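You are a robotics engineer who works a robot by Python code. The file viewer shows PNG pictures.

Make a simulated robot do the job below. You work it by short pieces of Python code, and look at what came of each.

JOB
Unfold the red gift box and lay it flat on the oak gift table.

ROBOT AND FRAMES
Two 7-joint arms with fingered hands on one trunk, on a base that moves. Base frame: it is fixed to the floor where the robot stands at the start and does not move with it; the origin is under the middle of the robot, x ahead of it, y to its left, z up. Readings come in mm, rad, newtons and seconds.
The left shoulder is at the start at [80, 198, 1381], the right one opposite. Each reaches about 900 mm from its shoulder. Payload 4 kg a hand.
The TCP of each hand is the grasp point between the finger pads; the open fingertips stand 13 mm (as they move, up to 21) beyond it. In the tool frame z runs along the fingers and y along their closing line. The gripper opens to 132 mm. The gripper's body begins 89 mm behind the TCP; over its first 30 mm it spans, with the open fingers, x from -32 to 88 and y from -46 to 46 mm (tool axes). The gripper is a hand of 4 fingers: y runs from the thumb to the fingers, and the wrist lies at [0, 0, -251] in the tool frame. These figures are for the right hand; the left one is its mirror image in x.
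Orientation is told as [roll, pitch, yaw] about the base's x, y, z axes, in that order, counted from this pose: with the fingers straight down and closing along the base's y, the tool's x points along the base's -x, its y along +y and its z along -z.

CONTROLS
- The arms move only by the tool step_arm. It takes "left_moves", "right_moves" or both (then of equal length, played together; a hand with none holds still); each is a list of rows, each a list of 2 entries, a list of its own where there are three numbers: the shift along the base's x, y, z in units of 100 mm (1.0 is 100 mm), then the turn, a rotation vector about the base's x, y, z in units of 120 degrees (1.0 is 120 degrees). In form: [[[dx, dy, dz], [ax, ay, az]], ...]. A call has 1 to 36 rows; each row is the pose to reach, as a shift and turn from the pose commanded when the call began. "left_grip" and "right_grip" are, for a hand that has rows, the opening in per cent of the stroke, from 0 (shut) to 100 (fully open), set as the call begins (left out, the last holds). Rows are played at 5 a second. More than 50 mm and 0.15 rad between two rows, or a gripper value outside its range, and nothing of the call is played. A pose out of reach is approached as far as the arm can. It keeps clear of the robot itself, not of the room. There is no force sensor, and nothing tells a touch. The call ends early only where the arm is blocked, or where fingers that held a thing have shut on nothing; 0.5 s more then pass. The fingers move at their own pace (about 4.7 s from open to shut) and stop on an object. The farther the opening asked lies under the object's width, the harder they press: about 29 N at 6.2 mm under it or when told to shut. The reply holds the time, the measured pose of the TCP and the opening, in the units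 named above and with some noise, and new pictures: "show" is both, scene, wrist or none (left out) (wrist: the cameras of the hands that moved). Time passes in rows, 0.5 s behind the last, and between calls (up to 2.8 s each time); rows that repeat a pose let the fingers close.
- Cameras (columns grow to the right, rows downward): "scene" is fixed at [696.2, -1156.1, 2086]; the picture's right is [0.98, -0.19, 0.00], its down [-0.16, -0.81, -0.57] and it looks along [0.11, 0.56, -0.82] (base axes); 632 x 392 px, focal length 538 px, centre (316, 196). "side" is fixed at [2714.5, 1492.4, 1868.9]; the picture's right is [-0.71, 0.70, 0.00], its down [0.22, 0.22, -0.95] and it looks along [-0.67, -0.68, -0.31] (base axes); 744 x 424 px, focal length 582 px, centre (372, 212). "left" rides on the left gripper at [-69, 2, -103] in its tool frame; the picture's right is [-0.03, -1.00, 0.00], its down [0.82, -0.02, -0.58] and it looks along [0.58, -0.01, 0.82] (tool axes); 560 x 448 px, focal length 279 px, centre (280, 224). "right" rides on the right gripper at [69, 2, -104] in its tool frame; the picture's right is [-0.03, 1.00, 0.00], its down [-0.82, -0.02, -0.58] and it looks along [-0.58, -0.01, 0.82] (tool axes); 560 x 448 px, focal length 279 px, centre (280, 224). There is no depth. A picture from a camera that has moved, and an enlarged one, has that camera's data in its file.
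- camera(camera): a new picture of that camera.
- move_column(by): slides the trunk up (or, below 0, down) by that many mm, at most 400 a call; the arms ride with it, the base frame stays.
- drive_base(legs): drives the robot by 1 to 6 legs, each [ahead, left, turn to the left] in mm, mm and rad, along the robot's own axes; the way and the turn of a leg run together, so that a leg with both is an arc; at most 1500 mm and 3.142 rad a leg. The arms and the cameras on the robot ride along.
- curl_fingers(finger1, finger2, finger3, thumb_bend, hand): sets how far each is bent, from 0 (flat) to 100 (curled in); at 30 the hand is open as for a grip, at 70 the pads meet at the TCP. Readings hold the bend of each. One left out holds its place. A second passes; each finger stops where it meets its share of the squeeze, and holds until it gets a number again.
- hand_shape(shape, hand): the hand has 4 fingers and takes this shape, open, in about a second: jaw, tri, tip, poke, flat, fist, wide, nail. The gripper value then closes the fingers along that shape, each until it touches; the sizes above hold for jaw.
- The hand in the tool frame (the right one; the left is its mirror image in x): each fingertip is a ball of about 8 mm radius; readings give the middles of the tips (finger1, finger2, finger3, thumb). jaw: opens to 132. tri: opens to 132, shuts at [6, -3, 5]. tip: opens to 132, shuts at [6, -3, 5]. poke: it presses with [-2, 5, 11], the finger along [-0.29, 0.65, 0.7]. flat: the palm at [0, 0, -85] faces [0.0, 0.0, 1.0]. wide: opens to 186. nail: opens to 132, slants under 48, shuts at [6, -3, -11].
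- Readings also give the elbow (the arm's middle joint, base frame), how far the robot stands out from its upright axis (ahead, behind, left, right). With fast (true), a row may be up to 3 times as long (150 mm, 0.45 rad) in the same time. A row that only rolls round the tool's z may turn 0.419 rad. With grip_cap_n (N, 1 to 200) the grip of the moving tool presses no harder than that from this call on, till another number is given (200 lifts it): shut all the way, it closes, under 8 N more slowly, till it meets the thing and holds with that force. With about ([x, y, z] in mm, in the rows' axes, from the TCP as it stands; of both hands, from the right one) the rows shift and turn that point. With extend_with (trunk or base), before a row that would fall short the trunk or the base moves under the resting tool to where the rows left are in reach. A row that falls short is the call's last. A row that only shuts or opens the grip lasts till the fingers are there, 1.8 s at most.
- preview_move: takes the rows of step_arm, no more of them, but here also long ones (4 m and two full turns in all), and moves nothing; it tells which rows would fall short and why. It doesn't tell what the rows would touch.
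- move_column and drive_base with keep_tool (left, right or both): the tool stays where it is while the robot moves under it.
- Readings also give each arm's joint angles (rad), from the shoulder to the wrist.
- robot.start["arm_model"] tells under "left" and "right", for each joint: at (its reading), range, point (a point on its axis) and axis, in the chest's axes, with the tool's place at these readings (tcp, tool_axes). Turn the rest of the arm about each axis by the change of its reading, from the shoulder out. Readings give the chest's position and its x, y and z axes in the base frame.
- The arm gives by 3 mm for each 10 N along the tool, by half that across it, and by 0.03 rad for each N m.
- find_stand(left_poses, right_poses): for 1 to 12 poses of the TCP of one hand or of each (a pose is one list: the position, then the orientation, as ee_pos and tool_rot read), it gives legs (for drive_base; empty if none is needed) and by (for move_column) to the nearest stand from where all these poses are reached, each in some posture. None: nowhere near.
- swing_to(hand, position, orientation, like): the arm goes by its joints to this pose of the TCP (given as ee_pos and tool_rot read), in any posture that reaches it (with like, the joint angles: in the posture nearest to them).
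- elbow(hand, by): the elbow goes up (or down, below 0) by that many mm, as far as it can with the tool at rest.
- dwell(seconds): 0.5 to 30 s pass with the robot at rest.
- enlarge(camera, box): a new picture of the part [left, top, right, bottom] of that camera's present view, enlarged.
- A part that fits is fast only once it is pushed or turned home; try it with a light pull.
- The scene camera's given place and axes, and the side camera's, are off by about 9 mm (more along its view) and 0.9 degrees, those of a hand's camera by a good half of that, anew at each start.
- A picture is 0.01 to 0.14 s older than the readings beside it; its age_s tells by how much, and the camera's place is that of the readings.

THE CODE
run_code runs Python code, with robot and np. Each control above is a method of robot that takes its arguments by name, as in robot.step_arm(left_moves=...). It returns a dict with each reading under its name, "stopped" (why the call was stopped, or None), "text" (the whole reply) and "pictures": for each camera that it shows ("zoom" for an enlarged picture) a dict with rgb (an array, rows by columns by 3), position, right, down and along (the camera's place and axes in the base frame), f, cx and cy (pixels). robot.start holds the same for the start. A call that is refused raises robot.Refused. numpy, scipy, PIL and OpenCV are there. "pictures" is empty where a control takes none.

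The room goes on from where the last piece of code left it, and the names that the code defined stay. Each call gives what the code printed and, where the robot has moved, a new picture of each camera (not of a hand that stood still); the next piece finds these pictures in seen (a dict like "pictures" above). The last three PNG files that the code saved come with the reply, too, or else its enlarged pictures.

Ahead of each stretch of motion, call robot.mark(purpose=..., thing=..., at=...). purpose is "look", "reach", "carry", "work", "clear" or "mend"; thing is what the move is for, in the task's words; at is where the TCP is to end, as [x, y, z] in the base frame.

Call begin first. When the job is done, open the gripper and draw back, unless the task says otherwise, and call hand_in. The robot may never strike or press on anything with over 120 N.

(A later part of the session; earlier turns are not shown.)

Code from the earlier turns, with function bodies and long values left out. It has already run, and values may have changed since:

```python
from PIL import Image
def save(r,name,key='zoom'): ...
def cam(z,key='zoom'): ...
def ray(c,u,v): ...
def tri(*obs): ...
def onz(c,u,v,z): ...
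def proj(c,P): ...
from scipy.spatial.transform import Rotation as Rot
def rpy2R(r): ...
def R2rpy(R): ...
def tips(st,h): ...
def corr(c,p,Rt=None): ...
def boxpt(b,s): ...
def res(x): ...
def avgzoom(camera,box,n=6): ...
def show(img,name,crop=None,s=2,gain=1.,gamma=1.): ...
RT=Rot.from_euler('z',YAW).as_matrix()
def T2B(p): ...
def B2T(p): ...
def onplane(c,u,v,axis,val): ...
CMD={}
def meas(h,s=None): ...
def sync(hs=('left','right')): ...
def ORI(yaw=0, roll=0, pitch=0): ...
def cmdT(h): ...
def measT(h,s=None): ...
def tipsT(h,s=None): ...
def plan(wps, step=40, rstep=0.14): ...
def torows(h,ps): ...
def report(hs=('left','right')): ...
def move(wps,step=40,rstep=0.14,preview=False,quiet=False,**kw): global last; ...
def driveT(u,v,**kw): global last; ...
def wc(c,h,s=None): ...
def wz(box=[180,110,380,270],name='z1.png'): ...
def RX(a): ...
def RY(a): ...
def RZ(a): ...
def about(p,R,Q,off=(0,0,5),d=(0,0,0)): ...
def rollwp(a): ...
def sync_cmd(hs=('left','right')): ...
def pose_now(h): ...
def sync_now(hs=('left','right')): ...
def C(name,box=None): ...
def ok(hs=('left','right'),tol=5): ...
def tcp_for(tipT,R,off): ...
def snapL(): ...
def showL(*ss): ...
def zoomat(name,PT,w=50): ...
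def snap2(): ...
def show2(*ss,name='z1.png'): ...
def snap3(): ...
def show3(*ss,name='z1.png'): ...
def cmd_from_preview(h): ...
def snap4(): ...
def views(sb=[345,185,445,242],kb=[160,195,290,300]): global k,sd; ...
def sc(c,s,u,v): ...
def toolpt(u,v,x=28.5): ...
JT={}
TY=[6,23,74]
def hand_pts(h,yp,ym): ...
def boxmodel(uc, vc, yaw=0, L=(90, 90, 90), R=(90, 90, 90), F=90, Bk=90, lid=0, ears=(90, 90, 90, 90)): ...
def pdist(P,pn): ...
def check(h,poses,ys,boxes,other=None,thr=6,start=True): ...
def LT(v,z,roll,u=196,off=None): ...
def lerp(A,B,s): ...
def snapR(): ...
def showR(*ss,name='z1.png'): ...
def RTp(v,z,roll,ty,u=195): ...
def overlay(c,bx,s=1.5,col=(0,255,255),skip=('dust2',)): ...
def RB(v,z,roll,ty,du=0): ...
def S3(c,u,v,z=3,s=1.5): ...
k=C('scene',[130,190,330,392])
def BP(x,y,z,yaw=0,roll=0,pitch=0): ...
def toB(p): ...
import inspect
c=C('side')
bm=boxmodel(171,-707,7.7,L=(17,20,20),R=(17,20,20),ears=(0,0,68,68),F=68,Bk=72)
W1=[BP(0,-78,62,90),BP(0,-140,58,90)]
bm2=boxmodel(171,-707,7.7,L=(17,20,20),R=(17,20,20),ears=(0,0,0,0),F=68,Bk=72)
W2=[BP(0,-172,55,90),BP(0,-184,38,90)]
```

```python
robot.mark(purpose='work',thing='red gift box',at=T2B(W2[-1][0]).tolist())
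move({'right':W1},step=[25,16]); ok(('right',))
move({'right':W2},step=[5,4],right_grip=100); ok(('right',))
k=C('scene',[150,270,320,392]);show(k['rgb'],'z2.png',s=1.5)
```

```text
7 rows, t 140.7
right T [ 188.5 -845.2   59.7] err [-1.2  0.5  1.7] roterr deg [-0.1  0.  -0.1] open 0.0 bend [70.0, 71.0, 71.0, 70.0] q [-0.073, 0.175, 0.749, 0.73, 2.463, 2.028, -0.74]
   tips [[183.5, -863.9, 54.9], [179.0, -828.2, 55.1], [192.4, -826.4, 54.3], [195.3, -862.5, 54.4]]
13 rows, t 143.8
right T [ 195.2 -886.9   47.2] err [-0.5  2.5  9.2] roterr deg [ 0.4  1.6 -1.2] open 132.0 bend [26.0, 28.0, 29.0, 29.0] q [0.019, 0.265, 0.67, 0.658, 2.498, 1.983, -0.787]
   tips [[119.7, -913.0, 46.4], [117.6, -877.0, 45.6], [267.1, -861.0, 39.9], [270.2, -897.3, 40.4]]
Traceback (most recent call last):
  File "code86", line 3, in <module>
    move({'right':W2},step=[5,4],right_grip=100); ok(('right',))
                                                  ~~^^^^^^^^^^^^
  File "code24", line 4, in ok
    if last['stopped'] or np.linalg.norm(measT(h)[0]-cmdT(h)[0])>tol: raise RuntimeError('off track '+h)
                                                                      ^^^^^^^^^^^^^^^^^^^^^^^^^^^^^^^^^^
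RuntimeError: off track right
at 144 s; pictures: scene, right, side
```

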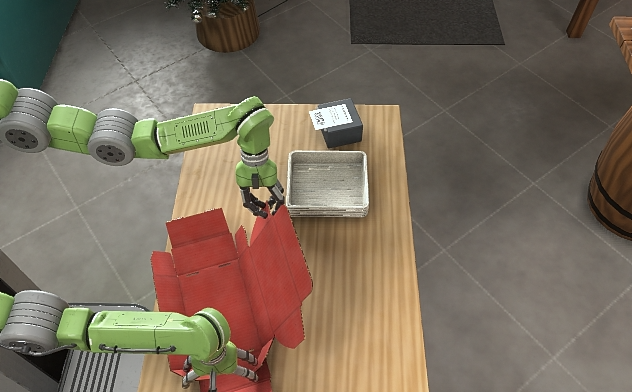

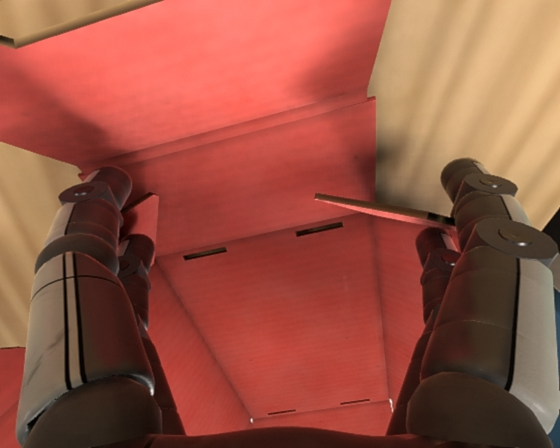

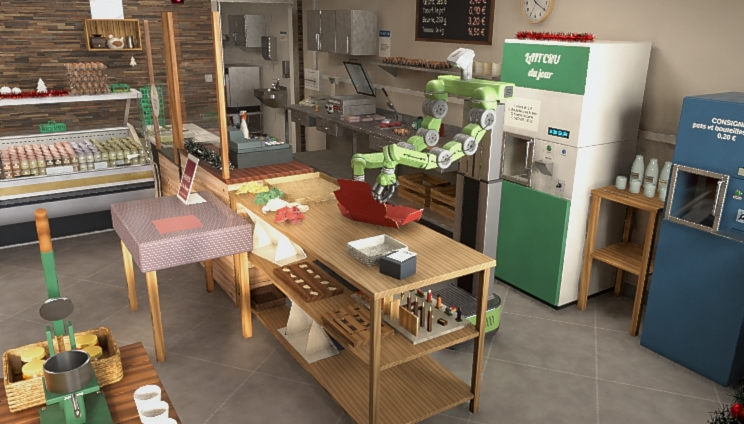

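```python
report()
k=C('scene',[130,190,330,392]);show(k['rgb'],'z1.png',s=2)
sd=C('side',[325,165,440,240]);show(sd['rgb'],'z2.png',s=1.7)
cr=C('right');show(cr['rgb'],'z3.png',s=2)
cl=C('left')
print(k['rgb'].shape,sd['rgb'].shape)
```

```text
left T [ 271.3 -543.6  193.6] err [ 1.3 -0.1  0.6] roterr deg [-0.4  0.3  0.3] open 15.8 bend [76.0, 78.0, 58.0, 62.0] q [0.01, 0.698, 0.347, 0.831, 2.532, 2.367, -0.763]
   tips [[275.9, -526.3, 187.3], [283.0, -560.8, 198.3], [300.2, -560.5, 194.1], [291.4, -526.7, 183.7]]
right T [ 195.2 -886.9   47.2] err [-0.5  2.5  9.2] roterr deg [ 0.4  1.6 -1.2] open 132.0 bend [26.0, 28.0, 29.0, 29.0] q [0.019, 0.265, 0.67, 0.658, 2.498, 1.983, -0.787]
   tips [[119.7, -913.0, 46.4], [117.6, -877.0, 45.6], [267.1, -861.0, 39.9], [270.2, -897.3, 40.4]]
(392, 632, 3) (424, 744, 3)
at 144 s; pictures: z1.png, z2.png, z3.png
```

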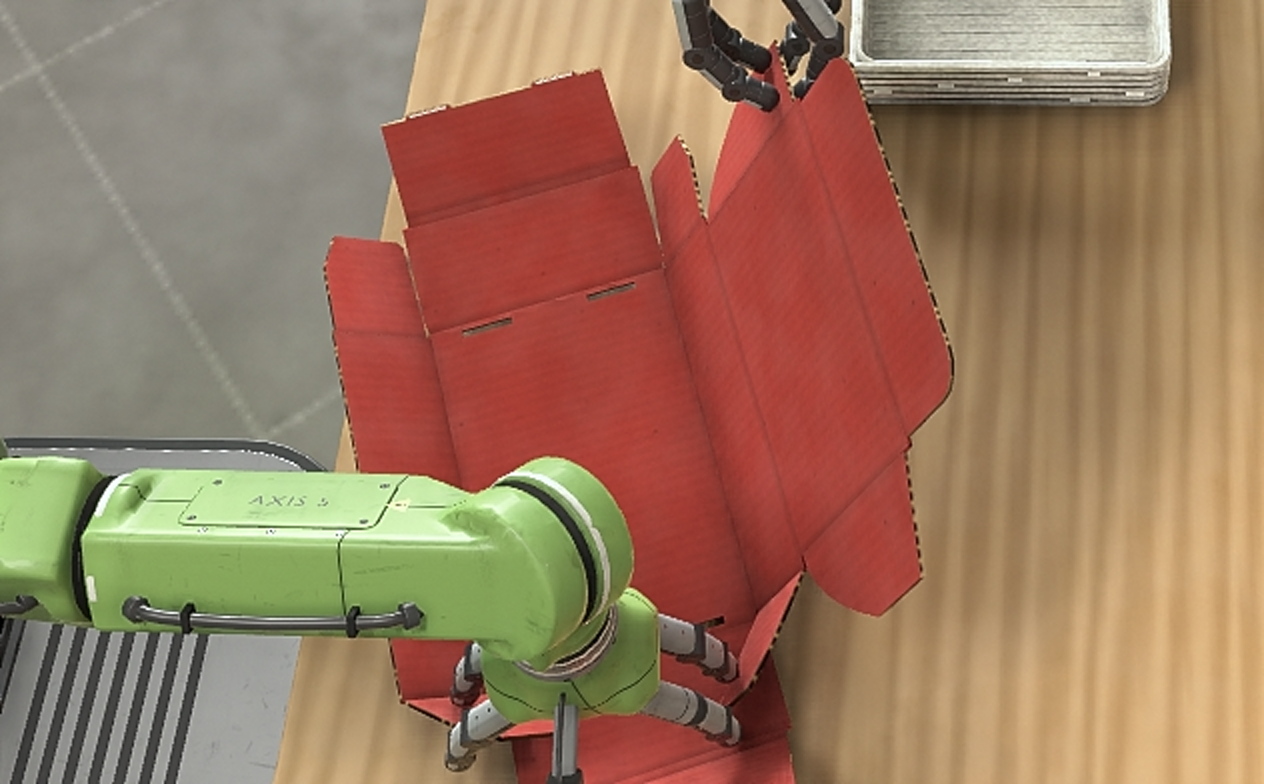

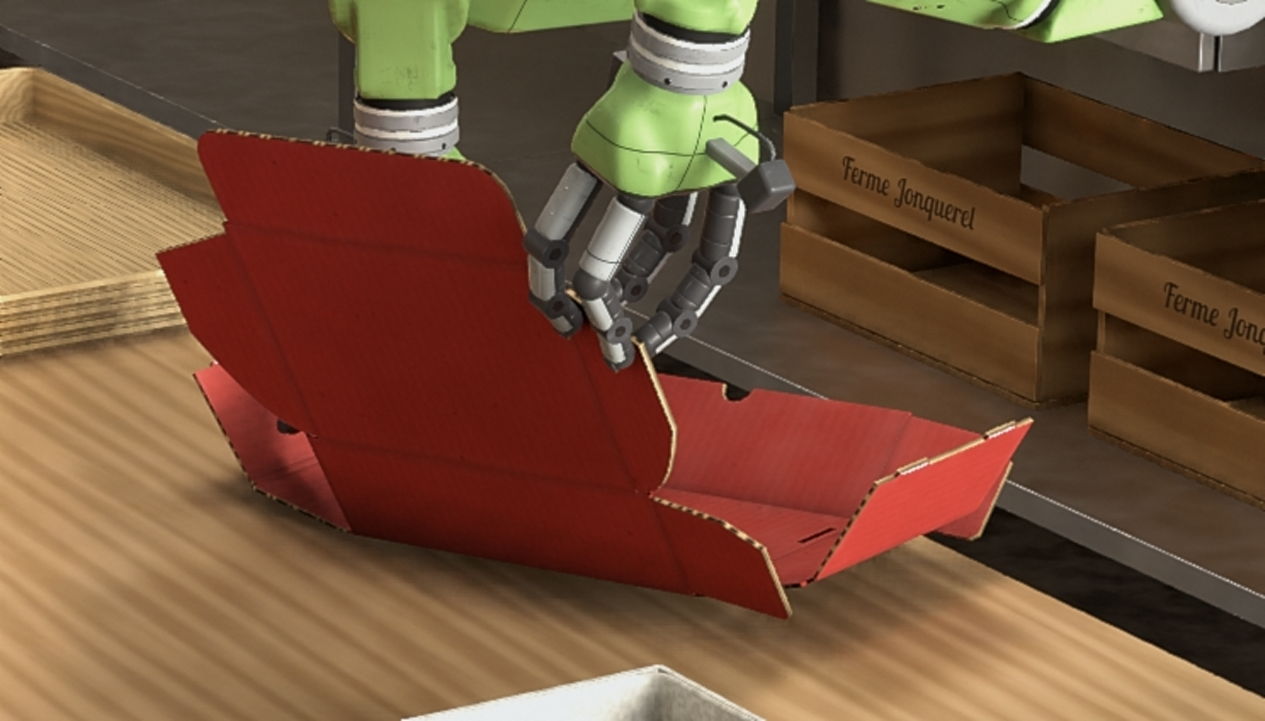

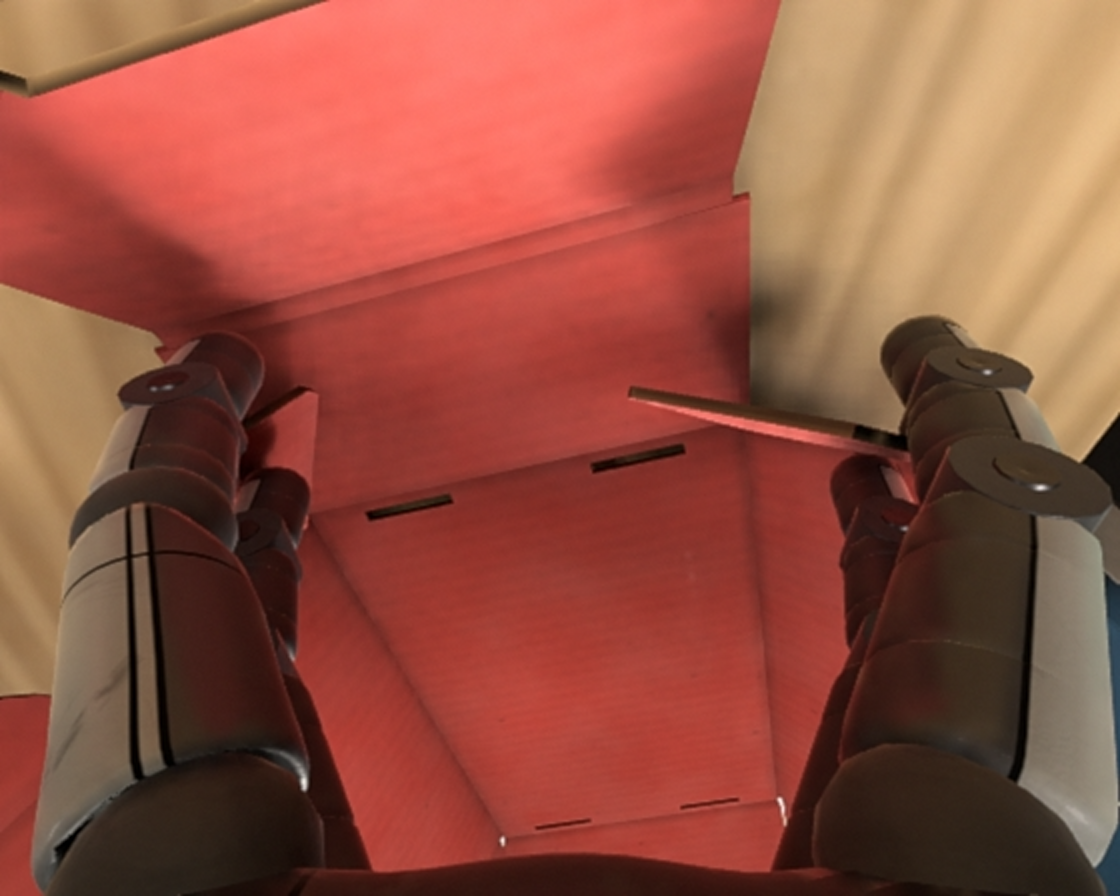

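```python
print('FL',onz(*sc(k,2,428,335),3) if False else '')
```

```text
FL
at 144 s; pictures: none, as the robot has not moved
```

```python
from scipy.optimize import least_squares
def pt(bx,n,a,b): o,A,B=bx[n]; return o+a*A+b*B
def bm6(x,**kw):
    b=boxmodel(0,0,0,**kw);Q=RZ(x[2])@RX(x[4])@RY(x[5]);c=np.array([x[0],x[1],x[3]])
    return {n:(c+Q@o,Q@a,Q@bb) for n,(o,a,bb) in b.items()}
obs=[(k,2,'base',0,1,428,335),(k,2,'base',1,1,663,268),(k,2,'base',1,0,757,615),(k,2,'Lout',0,1,404,228),(k,2,'Lout',1,1,637,166),
(k,2,'Lin',0,1,382,126),(k,2,'Lin',1,1,599,69),(k,2,'F',1,1,333,330),(k,2,'F',0,1,402,700),(k,2,'B',1,1,708,220),(k,2,'B',0,1,803,568),
(sd,1.7,'Lin',0,1,1030,420),(sd,1.7,'Lin',1,1,875,482),(sd,1.7,'F',1,1,910,410),(sd,1.7,'B',1,1,652,495),(sd,1.7,'base',1,0,350,530),(sd,1.7,'Rin',1,1,195,375),
(cr,2,'base',1,0,310,514),(cr,2,'base',0,0,742,427),(cr,2,'Rout',0,1,750,198),(cr,2,'Rout',1,1,158,350),(cr,2,'base',1,1,502,845),(cr,2,'base',0,1,780,808)]
def mk(x): return bm6(x,L=(x[6],20,x[7]),R=(x[8],20,x[9]),F=x[10],Bk=x[11],ears=(0,0,55,40))
def res(x):
    b=mk(x);return np.concatenate([(proj(c,T2B(pt(b,n,a,bb)))-np.array([u,v])/s)*np.linalg.norm(T2B(pt(b,n,a,bb))-c['position'])/c['f'] for c,s,n,a,bb,u,v in obs])
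f=least_squares(res,[150,-740,22,0,0,0,17,20,17,20,55,62]);print(f.x.round(1),np.abs(f.fun).max(),f.fun.std())
b=mk(f.x)
Image.fromarray(overlay(k,b,2)).save('z1.png');Image.fromarray(overlay(sd,b,1.7)).save('z2.png');Image.fromarray(overlay(cr,b,2)).save('z3.png')
```

```text
[ 165.7 -724.    18.7   10.7    4.8    0.2   12.    20.2   11.2   23.1   43.8   61.4] 2.998004486731533 1.2893072041640081
at 144 s; pictures: z1.png, z2.png, z3.png
```

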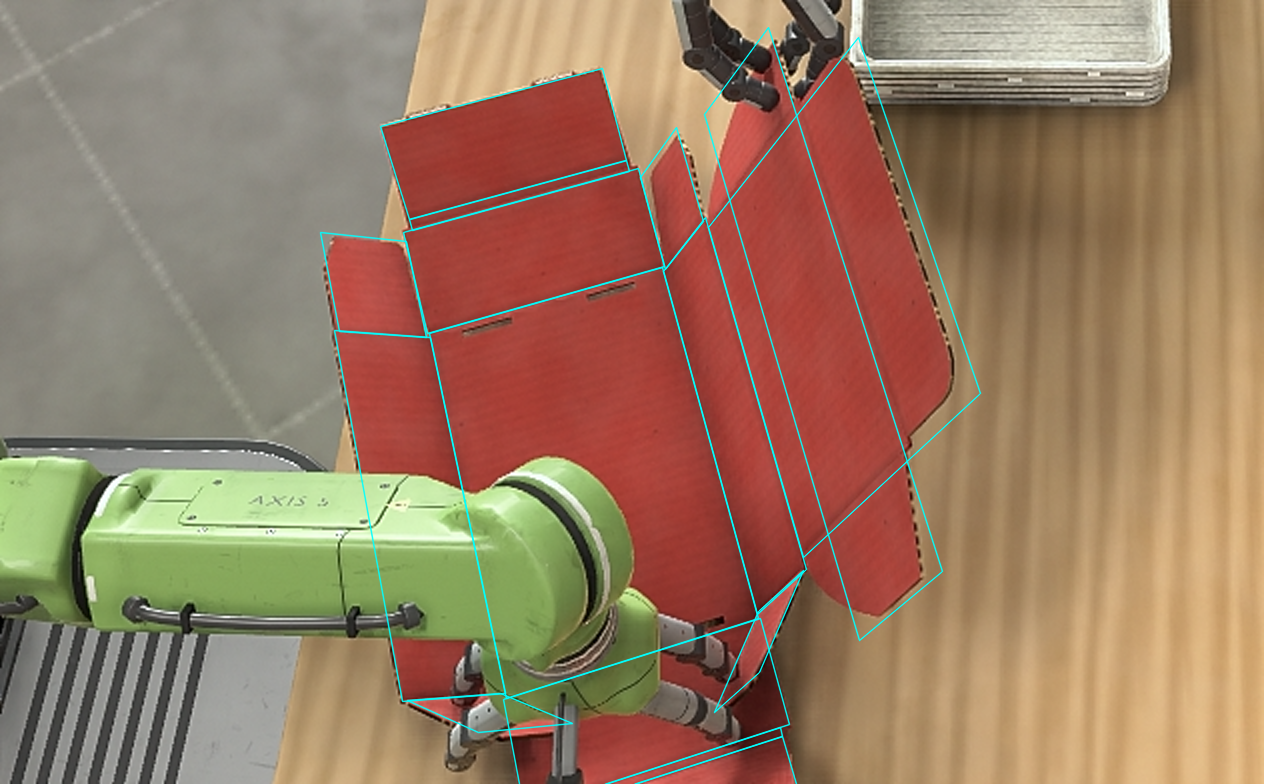

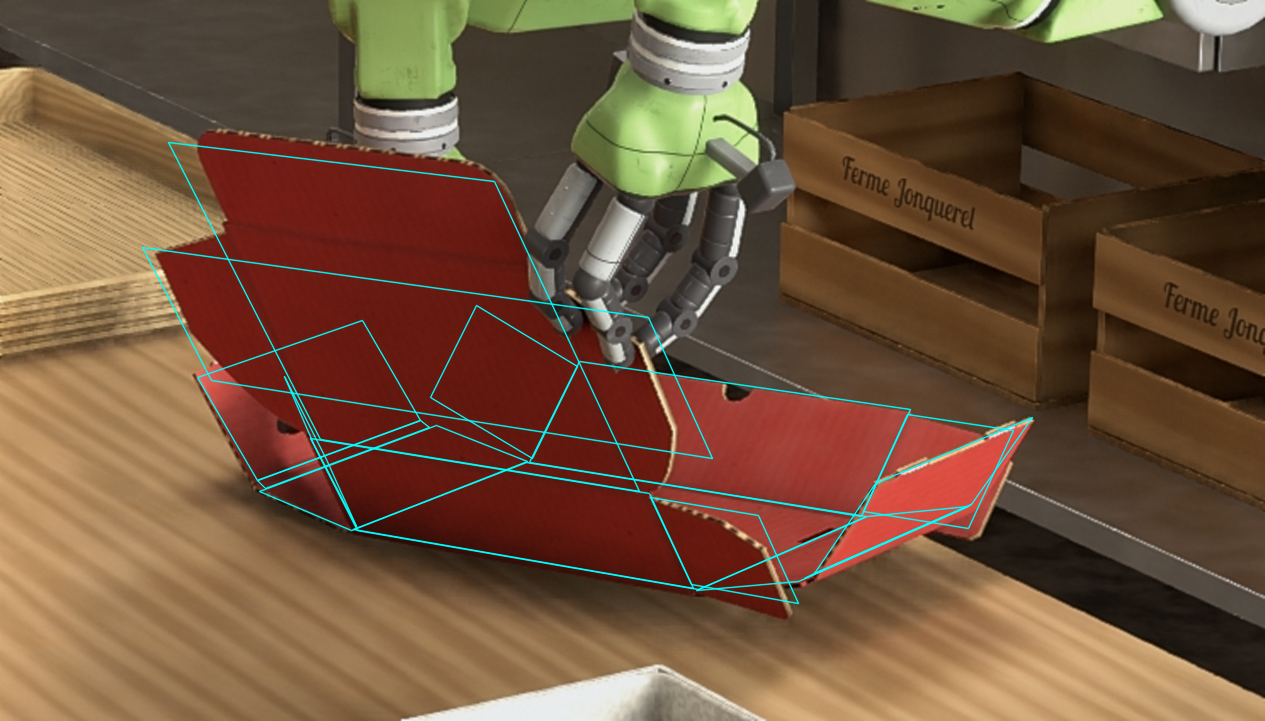

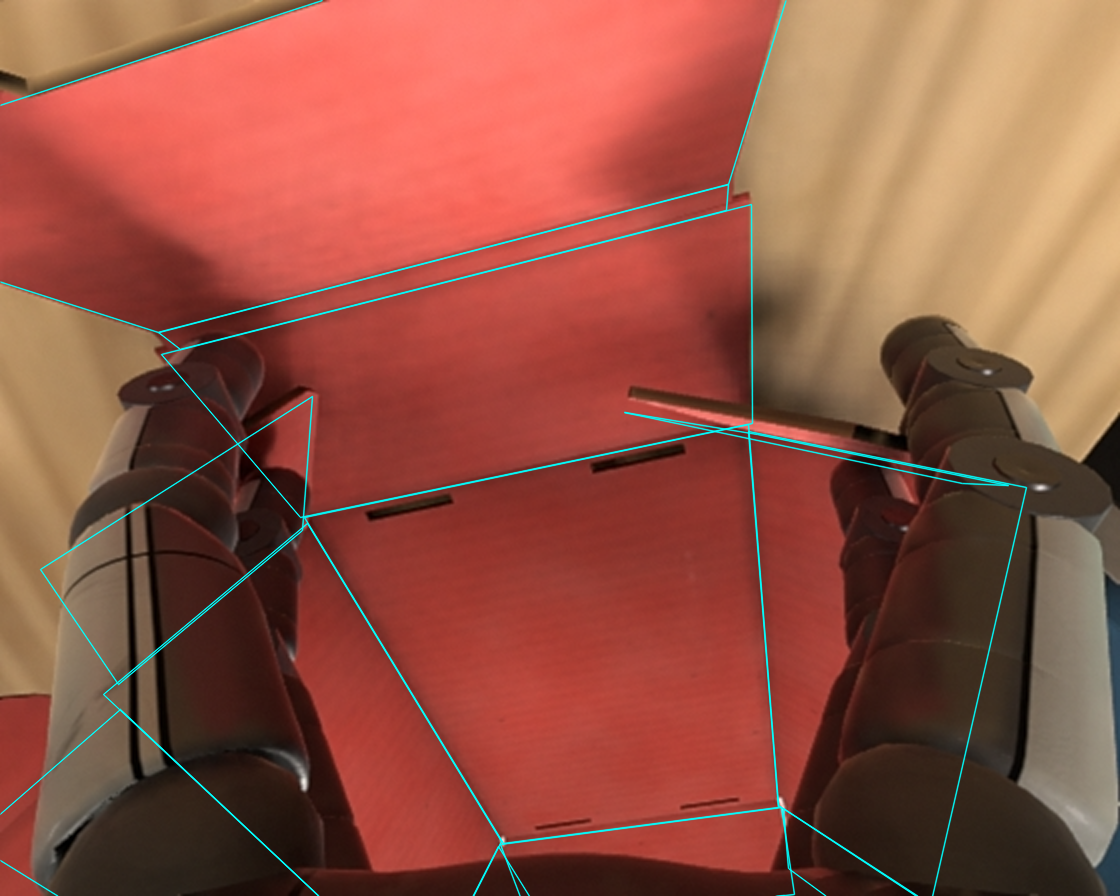

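```python
for h in ('left','right'):
    p,R=pose_now(h);pc,Rc=CMD[h];print(h,B2T(p),(p-pc)@RT,np.degrees(Rot.from_matrix(R@Rc.T).as_rotvec())@RT)
p,R=pose_now('right');pn=(B2T(p),RT.T@R)
check('right',[pn,pn],[(74,74)],b,start=False,thr=8)
z=C('right',[300,130,560,330]);show(z['rgb'],'z1.png',s=2,gamma=0.7)
z=C('right',[20,130,280,330]);show(z['rgb'],'z2.png',s=2,gamma=0.7)
z=C('scene',[160,340,290,392]);show(z['rgb'],'z3.png',s=2,gamma=0.8)
```

```text
left [ 270.1 -543.5  194.4] [ 0.1 -0.   1.4] [-0.2  0.3  0.2]
right [ 195.8 -887.2   48.2] [ 0.2  2.2 10.2] [ 0.4  1.7 -1.1]
 seg 0 [ 196. -887.   48.] Mdist-earBR 2, Mtip-earBR -2, Pdist-earFR -1, Pmid-earFR -9, Pprox-earFR 4, Ptip-earFR -4
at 144 s; pictures: z1.png, z2.png, z3.png
```

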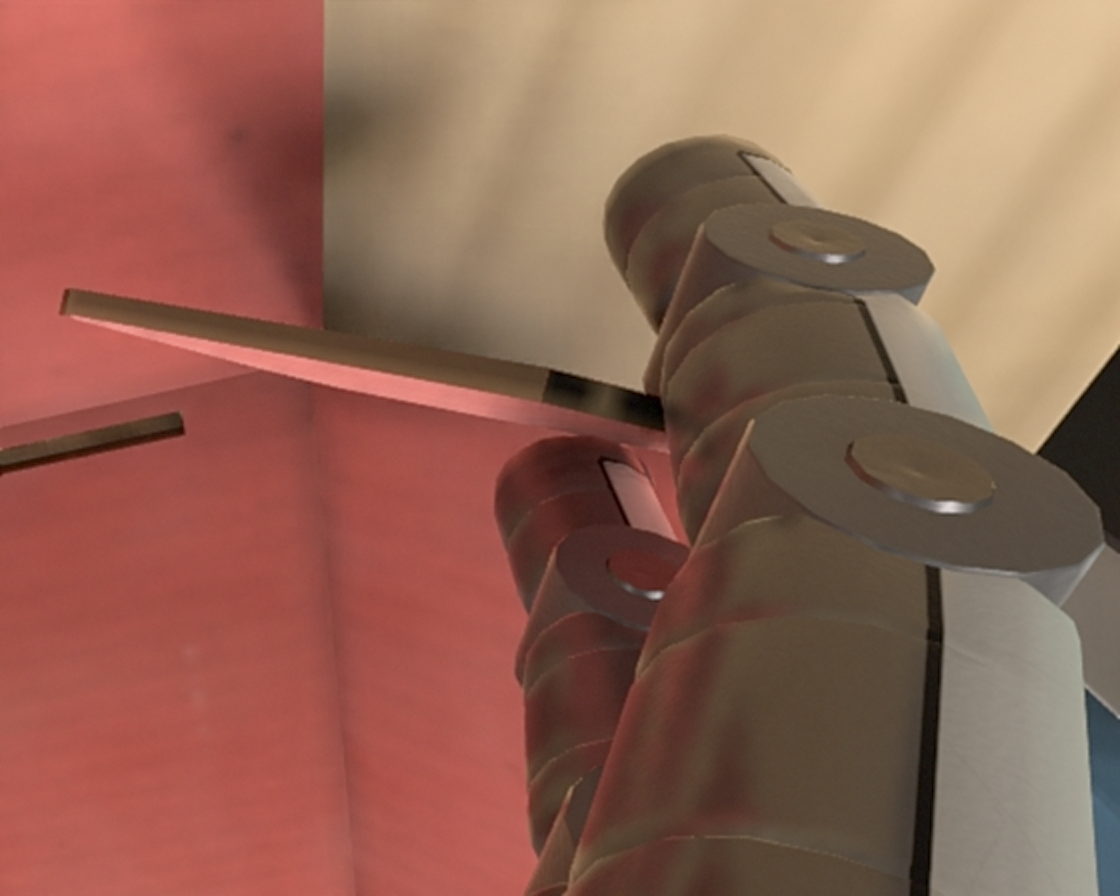

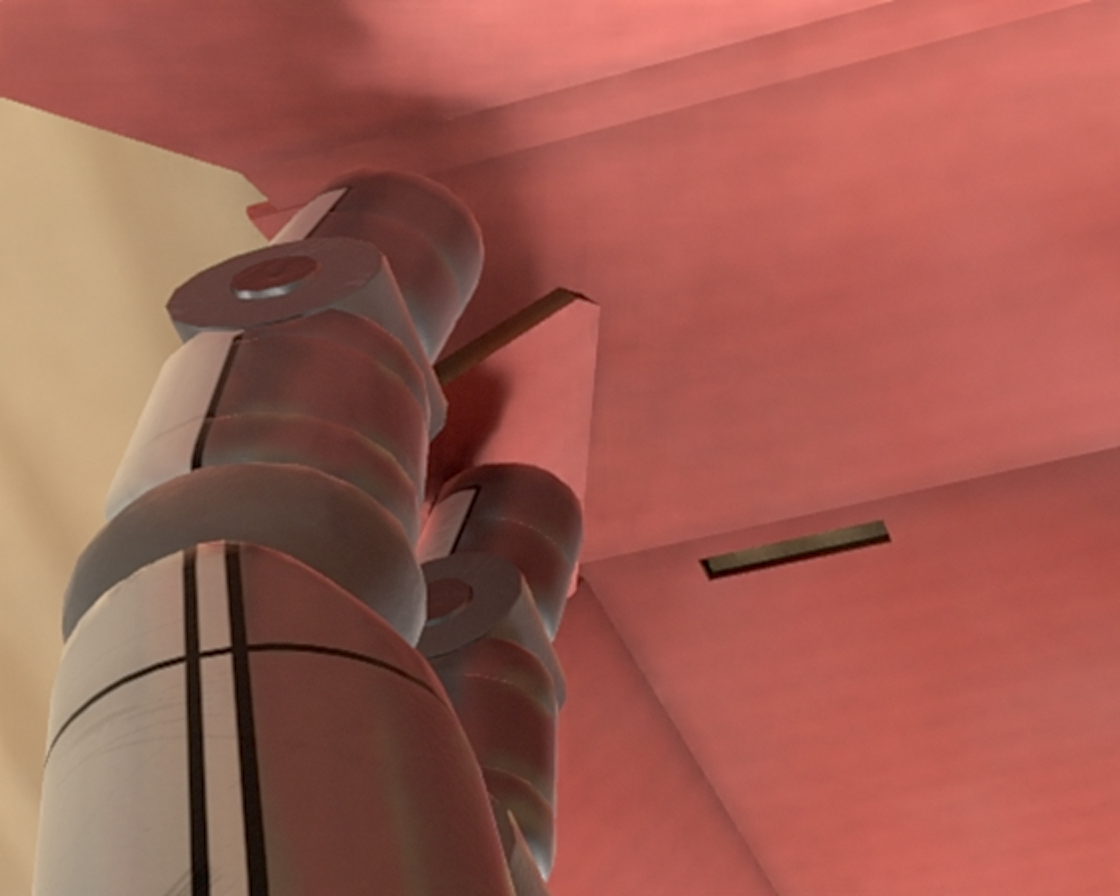

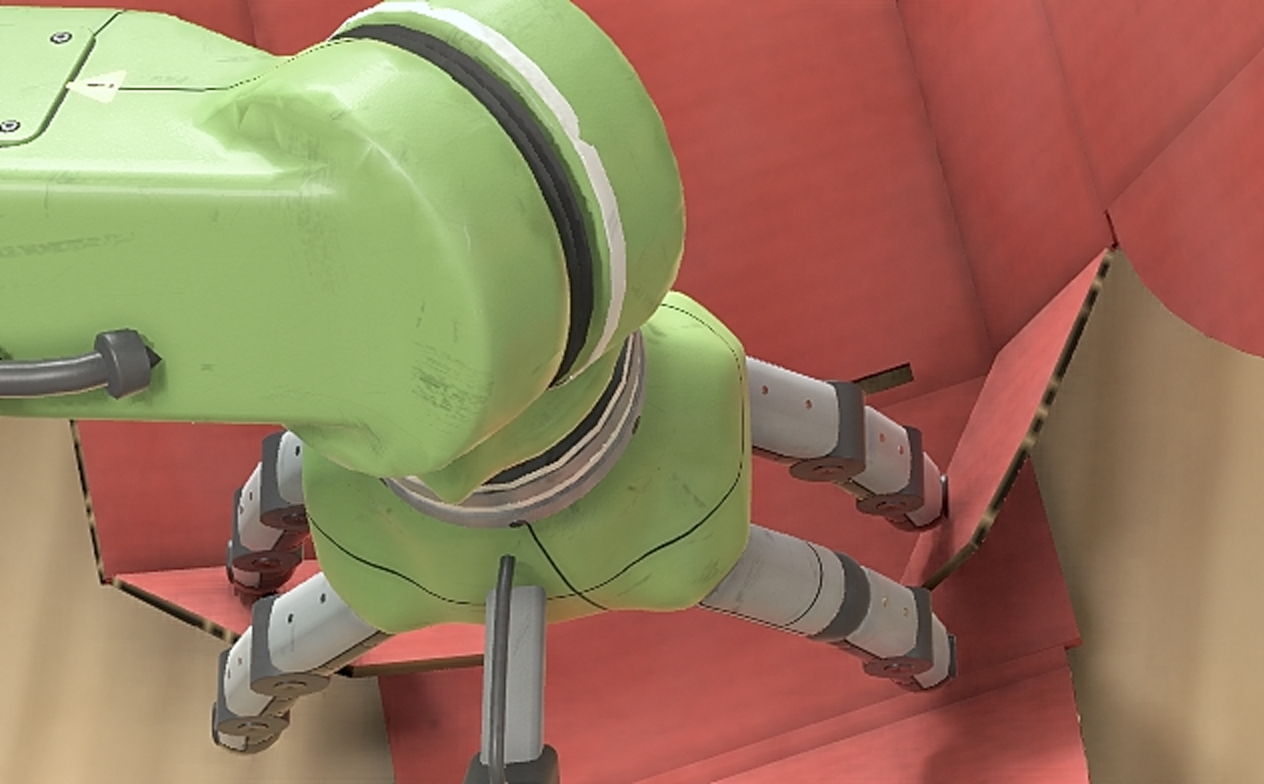

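```python
p0,R0r=cmdT('right')
W=[(np.array([195,-885,58.]),R0r),(np.array([191,-868,85.]),R0r),(np.array([186,-850,118.]),R0r)]
robot.mark(purpose='mend',thing='red gift box',at=T2B(W[-1][0]).tolist())
move({'right':W},step=[8,8,12],right_grip=0)
k=C('scene',[130,190,330,392]);show(k['rgb'],'z1.png',s=2)
sd=C('side',[325,165,440,240]);show(sd['rgb'],'z2.png',s=1.7)
cr=C('right');show(cr['rgb'],'z3.png',s=2)
```

```text
12 rows, t 146.9
right T [ 185.9 -847.3  118.9] err [-0.1  2.7  0.9] roterr deg [-0.1 -0.1  0.1] open 55.0 bend [55.0, 56.0, 56.0, 52.0] q [-0.066, 0.115, 0.927, 0.75, 2.337, 2.243, -0.874]
   tips [[155.8, -869.6, 114.0], [152.7, -833.1, 113.7], [214.9, -824.8, 113.8], [227.2, -861.0, 114.0]]
at 148 s; pictures: scene, right, side, z1.png, z2.png, z3.png
```

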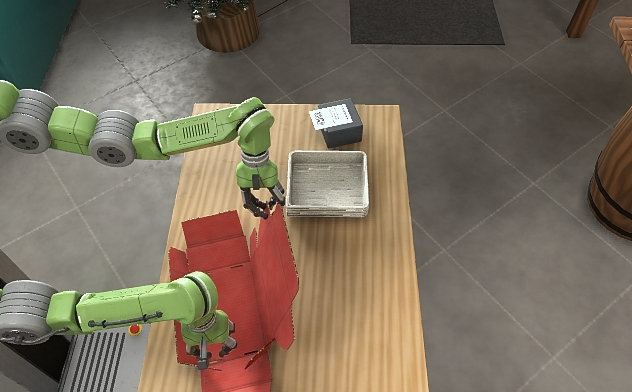

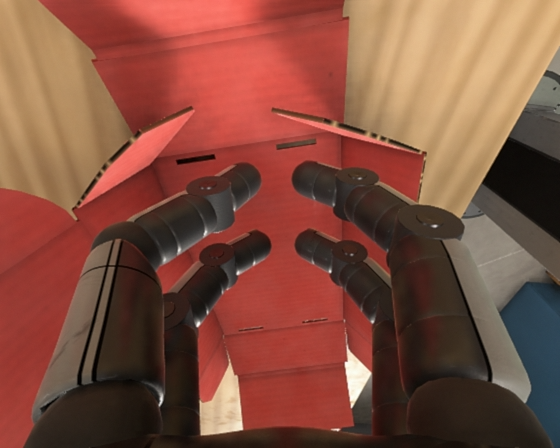

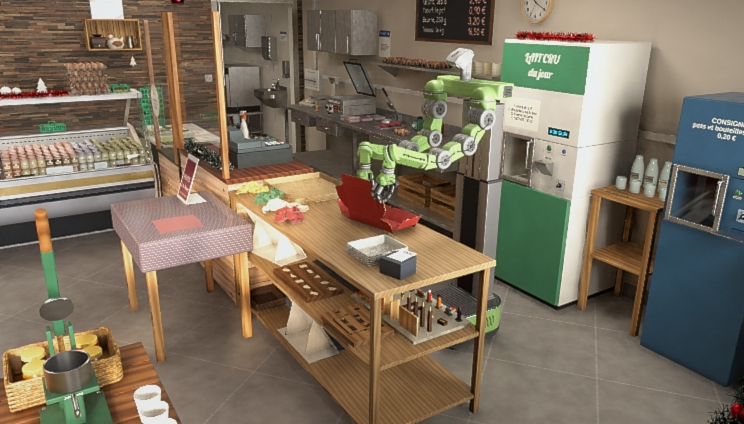

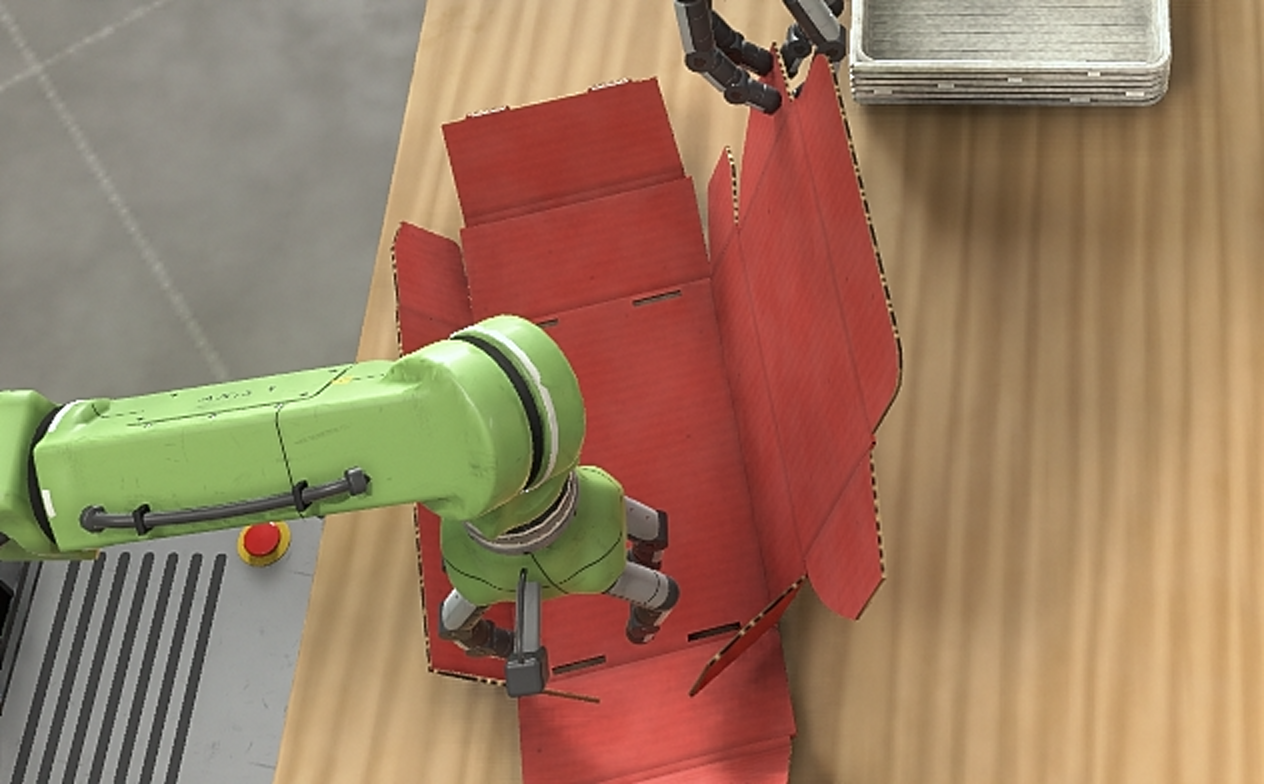

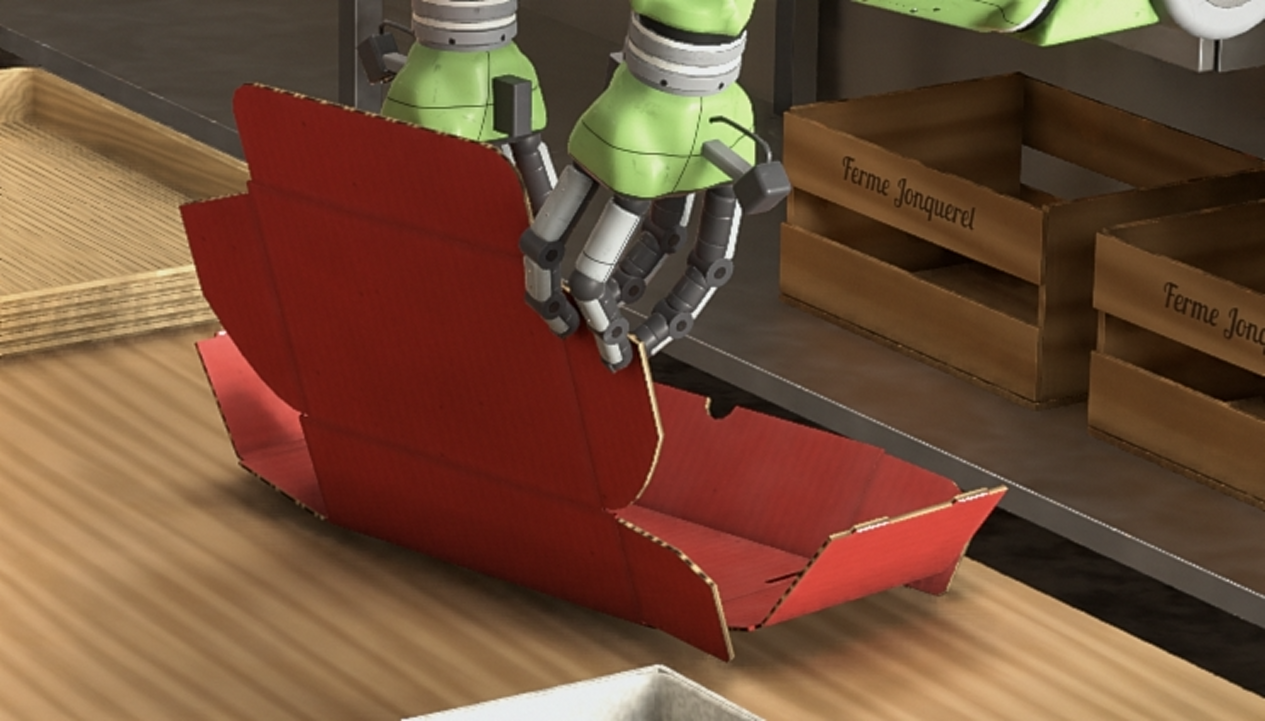

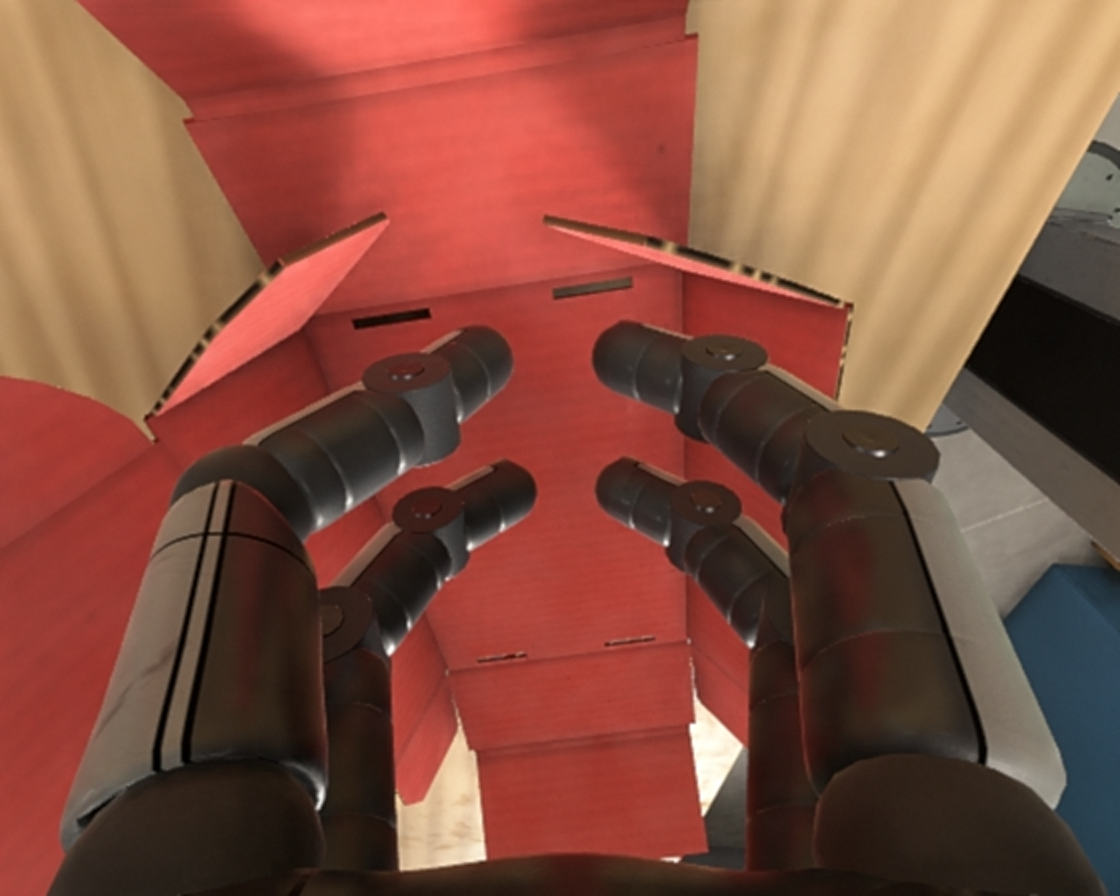

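```python
ST=dict(u=180,v=-718,yaw=14,z=0,rx=0,ry=0,L0=17,L1=20,L2=20,R0=17,R1=20,R2=20,F=64,Bk=72,lid=0,eFL=0,eBL=0,eFR=68,eBR=55)
def mks(s=None,**kw):
    s=dict(ST if s is None else s);s.update(kw)
    return bm6([s[q] for q in ('u','v','yaw','z','rx','ry')],L=(s['L0'],s['L1'],s['L2']),R=(s['R0'],s['R1'],s['R2']),F=s['F'],Bk=s['Bk'],lid=s['lid'],ears=(s['eFL'],s['eBL'],s['eFR'],s['eBR']))
def fit(obs,free):
    def res(x):
        b=mks(**dict(zip(free,x)));return np.concatenate([(proj(c,T2B(pt(b,n,a,bb)))-np.array([u,v])/s)*np.linalg.norm(T2B(pt(b,n,a,bb))-c['position'])/c['f'] for c,s,n,a,bb,u,v in obs])
    f=least_squares(res,[ST[q] for q in free],loss='soft_l1',f_scale=2);ST.update(dict(zip(free,[round(float(t),1) for t in f.x])))
    print({q:ST[q] for q in free},'max',np.abs(f.fun).max().round(1),'at',obs[int(np.abs(f.fun).argmax())//2][2:],'std',f.fun.std().round(1))
obs=[(k,2,'base',1,1,709,279),(k,2,'base',1,0,776,627),(k,2,'Lout',0,1,461,228),(k,2,'Lout',1,1,692,177),
(k,2,'Lin',0,1,442,126),(k,2,'Lin',1,1,655,78),(k,2,'F',0,1,430,668),(k,2,'B',1,1,738,225),(k,2,'B',0,1,805,577),(k,2,'Rout',1,1,795,735),(k,2,'earFR',0,1,598,701),(k,2,'earBR',0,1,692,694),
(sd,1.7,'Lin',0,1,1005,488),(sd,1.7,'Lin',1,1,831,537),(sd,1.7,'F',1,1,884,450),(sd,1.7,'B',1,1,618,517),(sd,1.7,'base',1,0,327,518),(sd,1.7,'Rin',1,1,196,344),
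(cr,2,'base',1,0,306,322),(cr,2,'base',0,0,682,268),(cr,2,'Rout',0,1,698,37),(cr,2,'Rout',1,1,186,122),(cr,2,'base',1,1,450,672),(cr,2,'base',0,1,688,638),(cr,2,'earFR',0,1,545,220),(cr,2,'earBR',0,1,386,216),(cr,2,'F',0,1,850,306),(cr,2,'B',0,1,147,418)]
fit(obs,['u','v','yaw','z','rx','ry','L0','L2','R0','R2','F','Bk','eFR','eBR'])
b=mks();cl=C('left')
Image.fromarray(overlay(k,b,2)).save('z1.png');Image.fromarray(overlay(cl,b,2)).save('z2.png')
print(TY,JT)
```

```text
{'u': 184.5, 'v': -721.3, 'yaw': 13.9, 'z': 2.1, 'rx': -0.1, 'ry': -2.8, 'L0': 14.5, 'L2': 17.8, 'R0': 11.3, 'R2': 22.3, 'F': 58.3, 'Bk': 67.2, 'eFR': 61.7, 'eBR': 56.0} max 4.5 at ('base', 0, 0, 682, 268) std 1.5
[6, 23, 74] {6: (array([ 22.4, -16. ]), array([ 34.2, -45.9])), 23: (array([ 36.9, -17.6]), array([ 45.2, -48.6])), 74: (array([ 64.8, -24.3]), array([ 53.8, -53.3]))}
at 149 s; pictures: z1.png, z2.png
```

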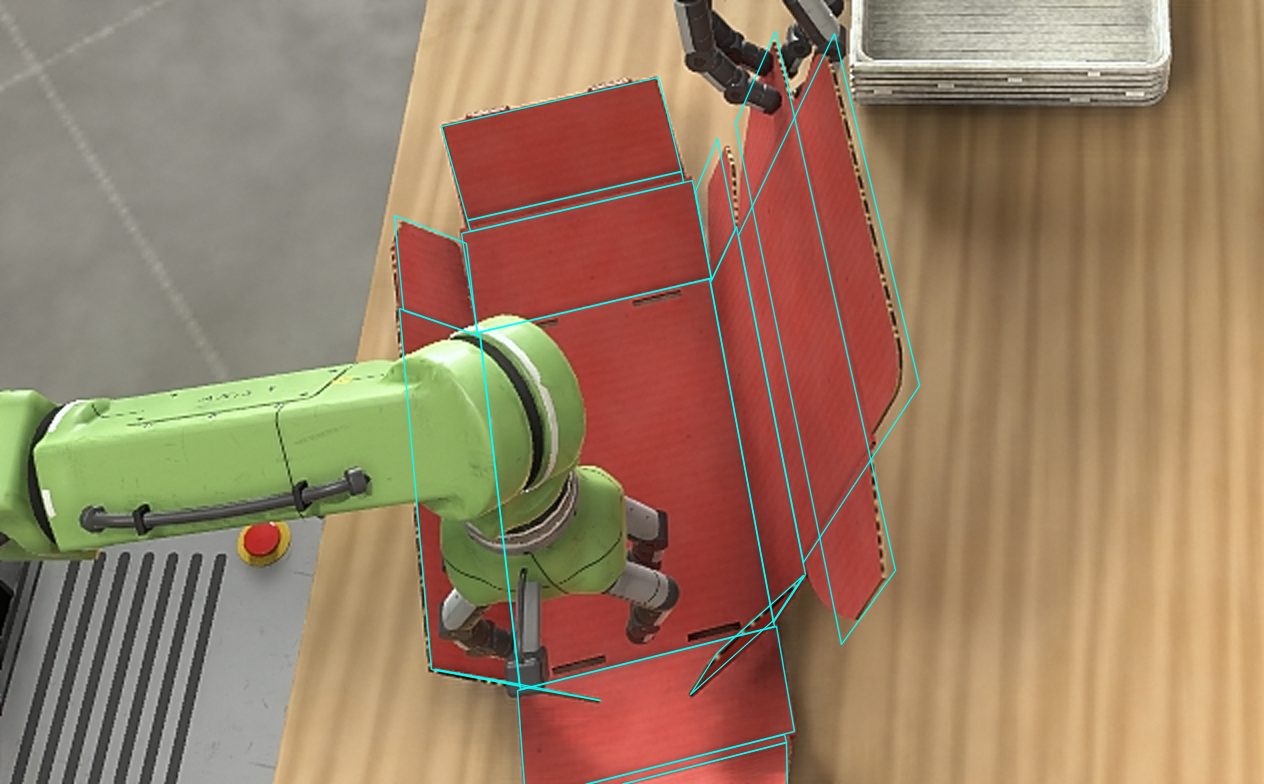

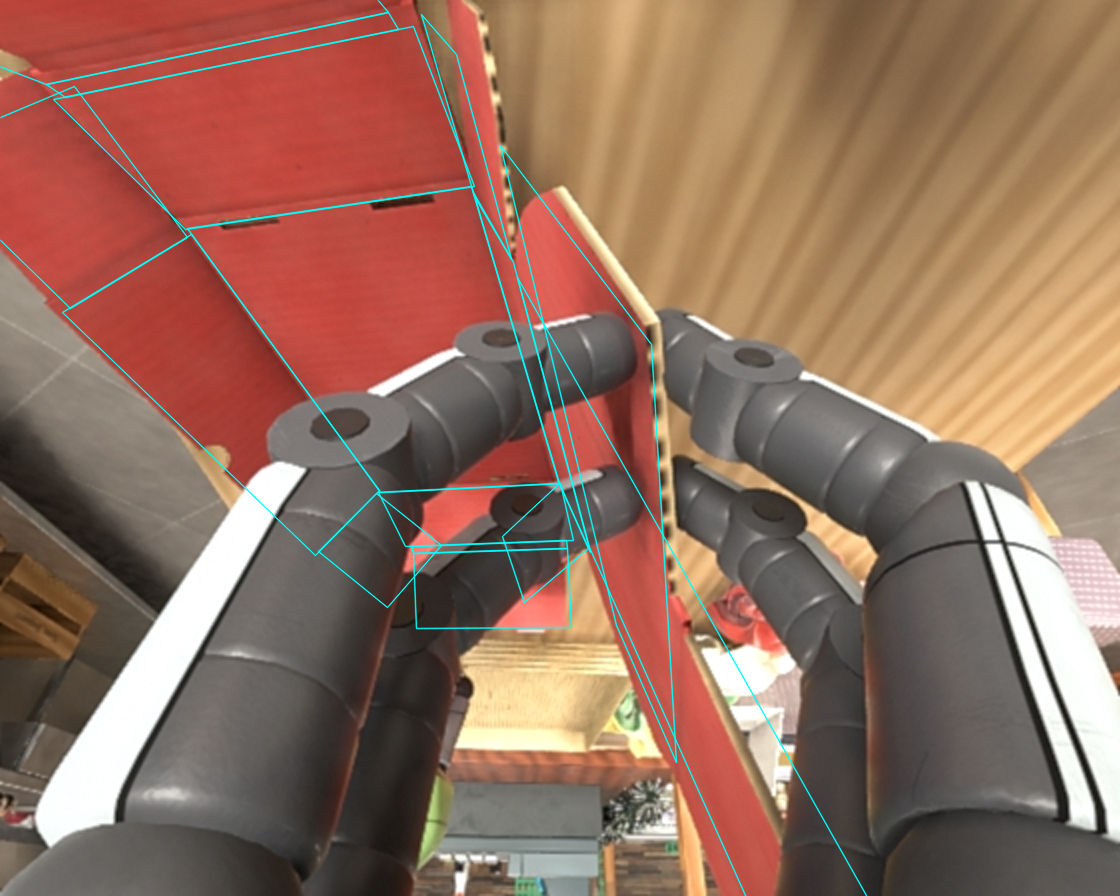

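```python
BC=np.array([184.5,-721.3,0]);BY=13.9
# finger model for openings past 74
def chain(ty):
    if ty<=74:
        dip=[np.interp(ty,TY,[JT[t][0][i] for t in TY]) for i in (0,1)];pip=[np.interp(ty,TY,[JT[t][1][i] for t in TY]) for i in (0,1)]
        return np.array([[ty,5],dip,pip,[35,-92]])
    c=chain(74)-[35,-92];L=np.linalg.norm(c[0]);a=np.arcsin((ty-35)/L)-np.arcsin(39/L)
    return c@np.array([[np.cos(a),-np.sin(a)],[np.sin(a),np.cos(a)]])+[35,-92]
src=inspect.getsource(hand_pts).replace("ch=np.array([[ty,5],dip,pip,[35,-92]])","ch=chain(ty)");exec(src)
print(chain(102).round(1).tolist(),chain(83).round(1).tolist())
pl,Rl=cmdT('left');print(toB(pl))
def GP(s,b,n,d,rho,depth=10,back=0):
    # edge-to-edge grasp pose on panel n at distance d from its hinge; rho = inward roll
    o,A,B=b[n];c=o+A/2+B/np.linalg.norm(B)*d;yaw=np.degrees(np.arctan2(A[1],A[0]))
    R=RZ(yaw)@ORI(90,s*rho);return (c+R[:,2]*(depth-back),R)
b=mks(ry=0,z=0,Bk=64,L0=16)
ex=RZ(BY)[:,0];ey=RZ(BY)[:,1];ez=np.array([0,0,1.])
W=[(pl+10*ex-3*ez,Rl),(pl+18*ex+62*ey+3*ez,Rl),BP(60,222,150,90,12),GP(1,b,'Lin',37,38,back=60)]
check('left',W[:2],(25,25),b,('right',cmdT('right'),(6,6)))
check('left',W[1:],(60,60),b,('right',cmdT('right'),(6,6)),start=False,thr=15)
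check('left',[W[-1],GP(1,b,'Lin',37,38)],(102,102),b,('right',cmdT('right'),(6,6)),start=False,thr=25)
move({'left':W+[GP(1,b,'Lin',37,38)]},preview=True);
```

```text
[[102.0, -11.7], [84.3, -36.8], [64.9, -61.0], [35.0, -92.0]] [[83.0, 0.9], [71.1, -27.4], [57.4, -55.3], [35.0, -92.0]]
[125.7 152.1 193. ]
 seg 0 [ 280. -541.  190.] Mdist-dust -8, Mdist-dust2 2, Mmid-dust 6, Mmid-dust2 4, Mtip-dust -7, Mtip-dust2 3
 seg 1 [ 273. -479.  196.] Mdist-dust -8, Mdist-dust2 1, Mmid-dust2 5, Mtip-dust -8, Mtip-dust2 2
 seg 0 [ 189. -491.  150.] Mdist-dust 5, Mmid-dust 11, Mtip-dust 6
 seg 1 [ 139. -539.   94.] 
 seg 0 [ 130. -503.   47.] Mdist-Lin 11, Mdist-dust 18, Mdist-dust2 22, Mdist-earBL -3, Mmid-Lin 12, Mmid-earBL 11, Mtip-Lin 19, Mtip-dust 16, Mtip-dust2 21, Mtip-earBL -5, Pdist-Lin 11, Pdist-earFL 2, Pmid-Lin 12, Pmid-earFL 17, Ptip-Lin 19, Ptip-earFL 0
13 rows every row is in reach
left fingertips at the last pose, as now bent (base frame): [[580.0, -354.0, 881.0], [586.0, -384.0, 861.0], [603.0, -380.0, 857.0], [594.0, -351.0, 879.0]]
at 149 s; pictures: scene, right, side
```

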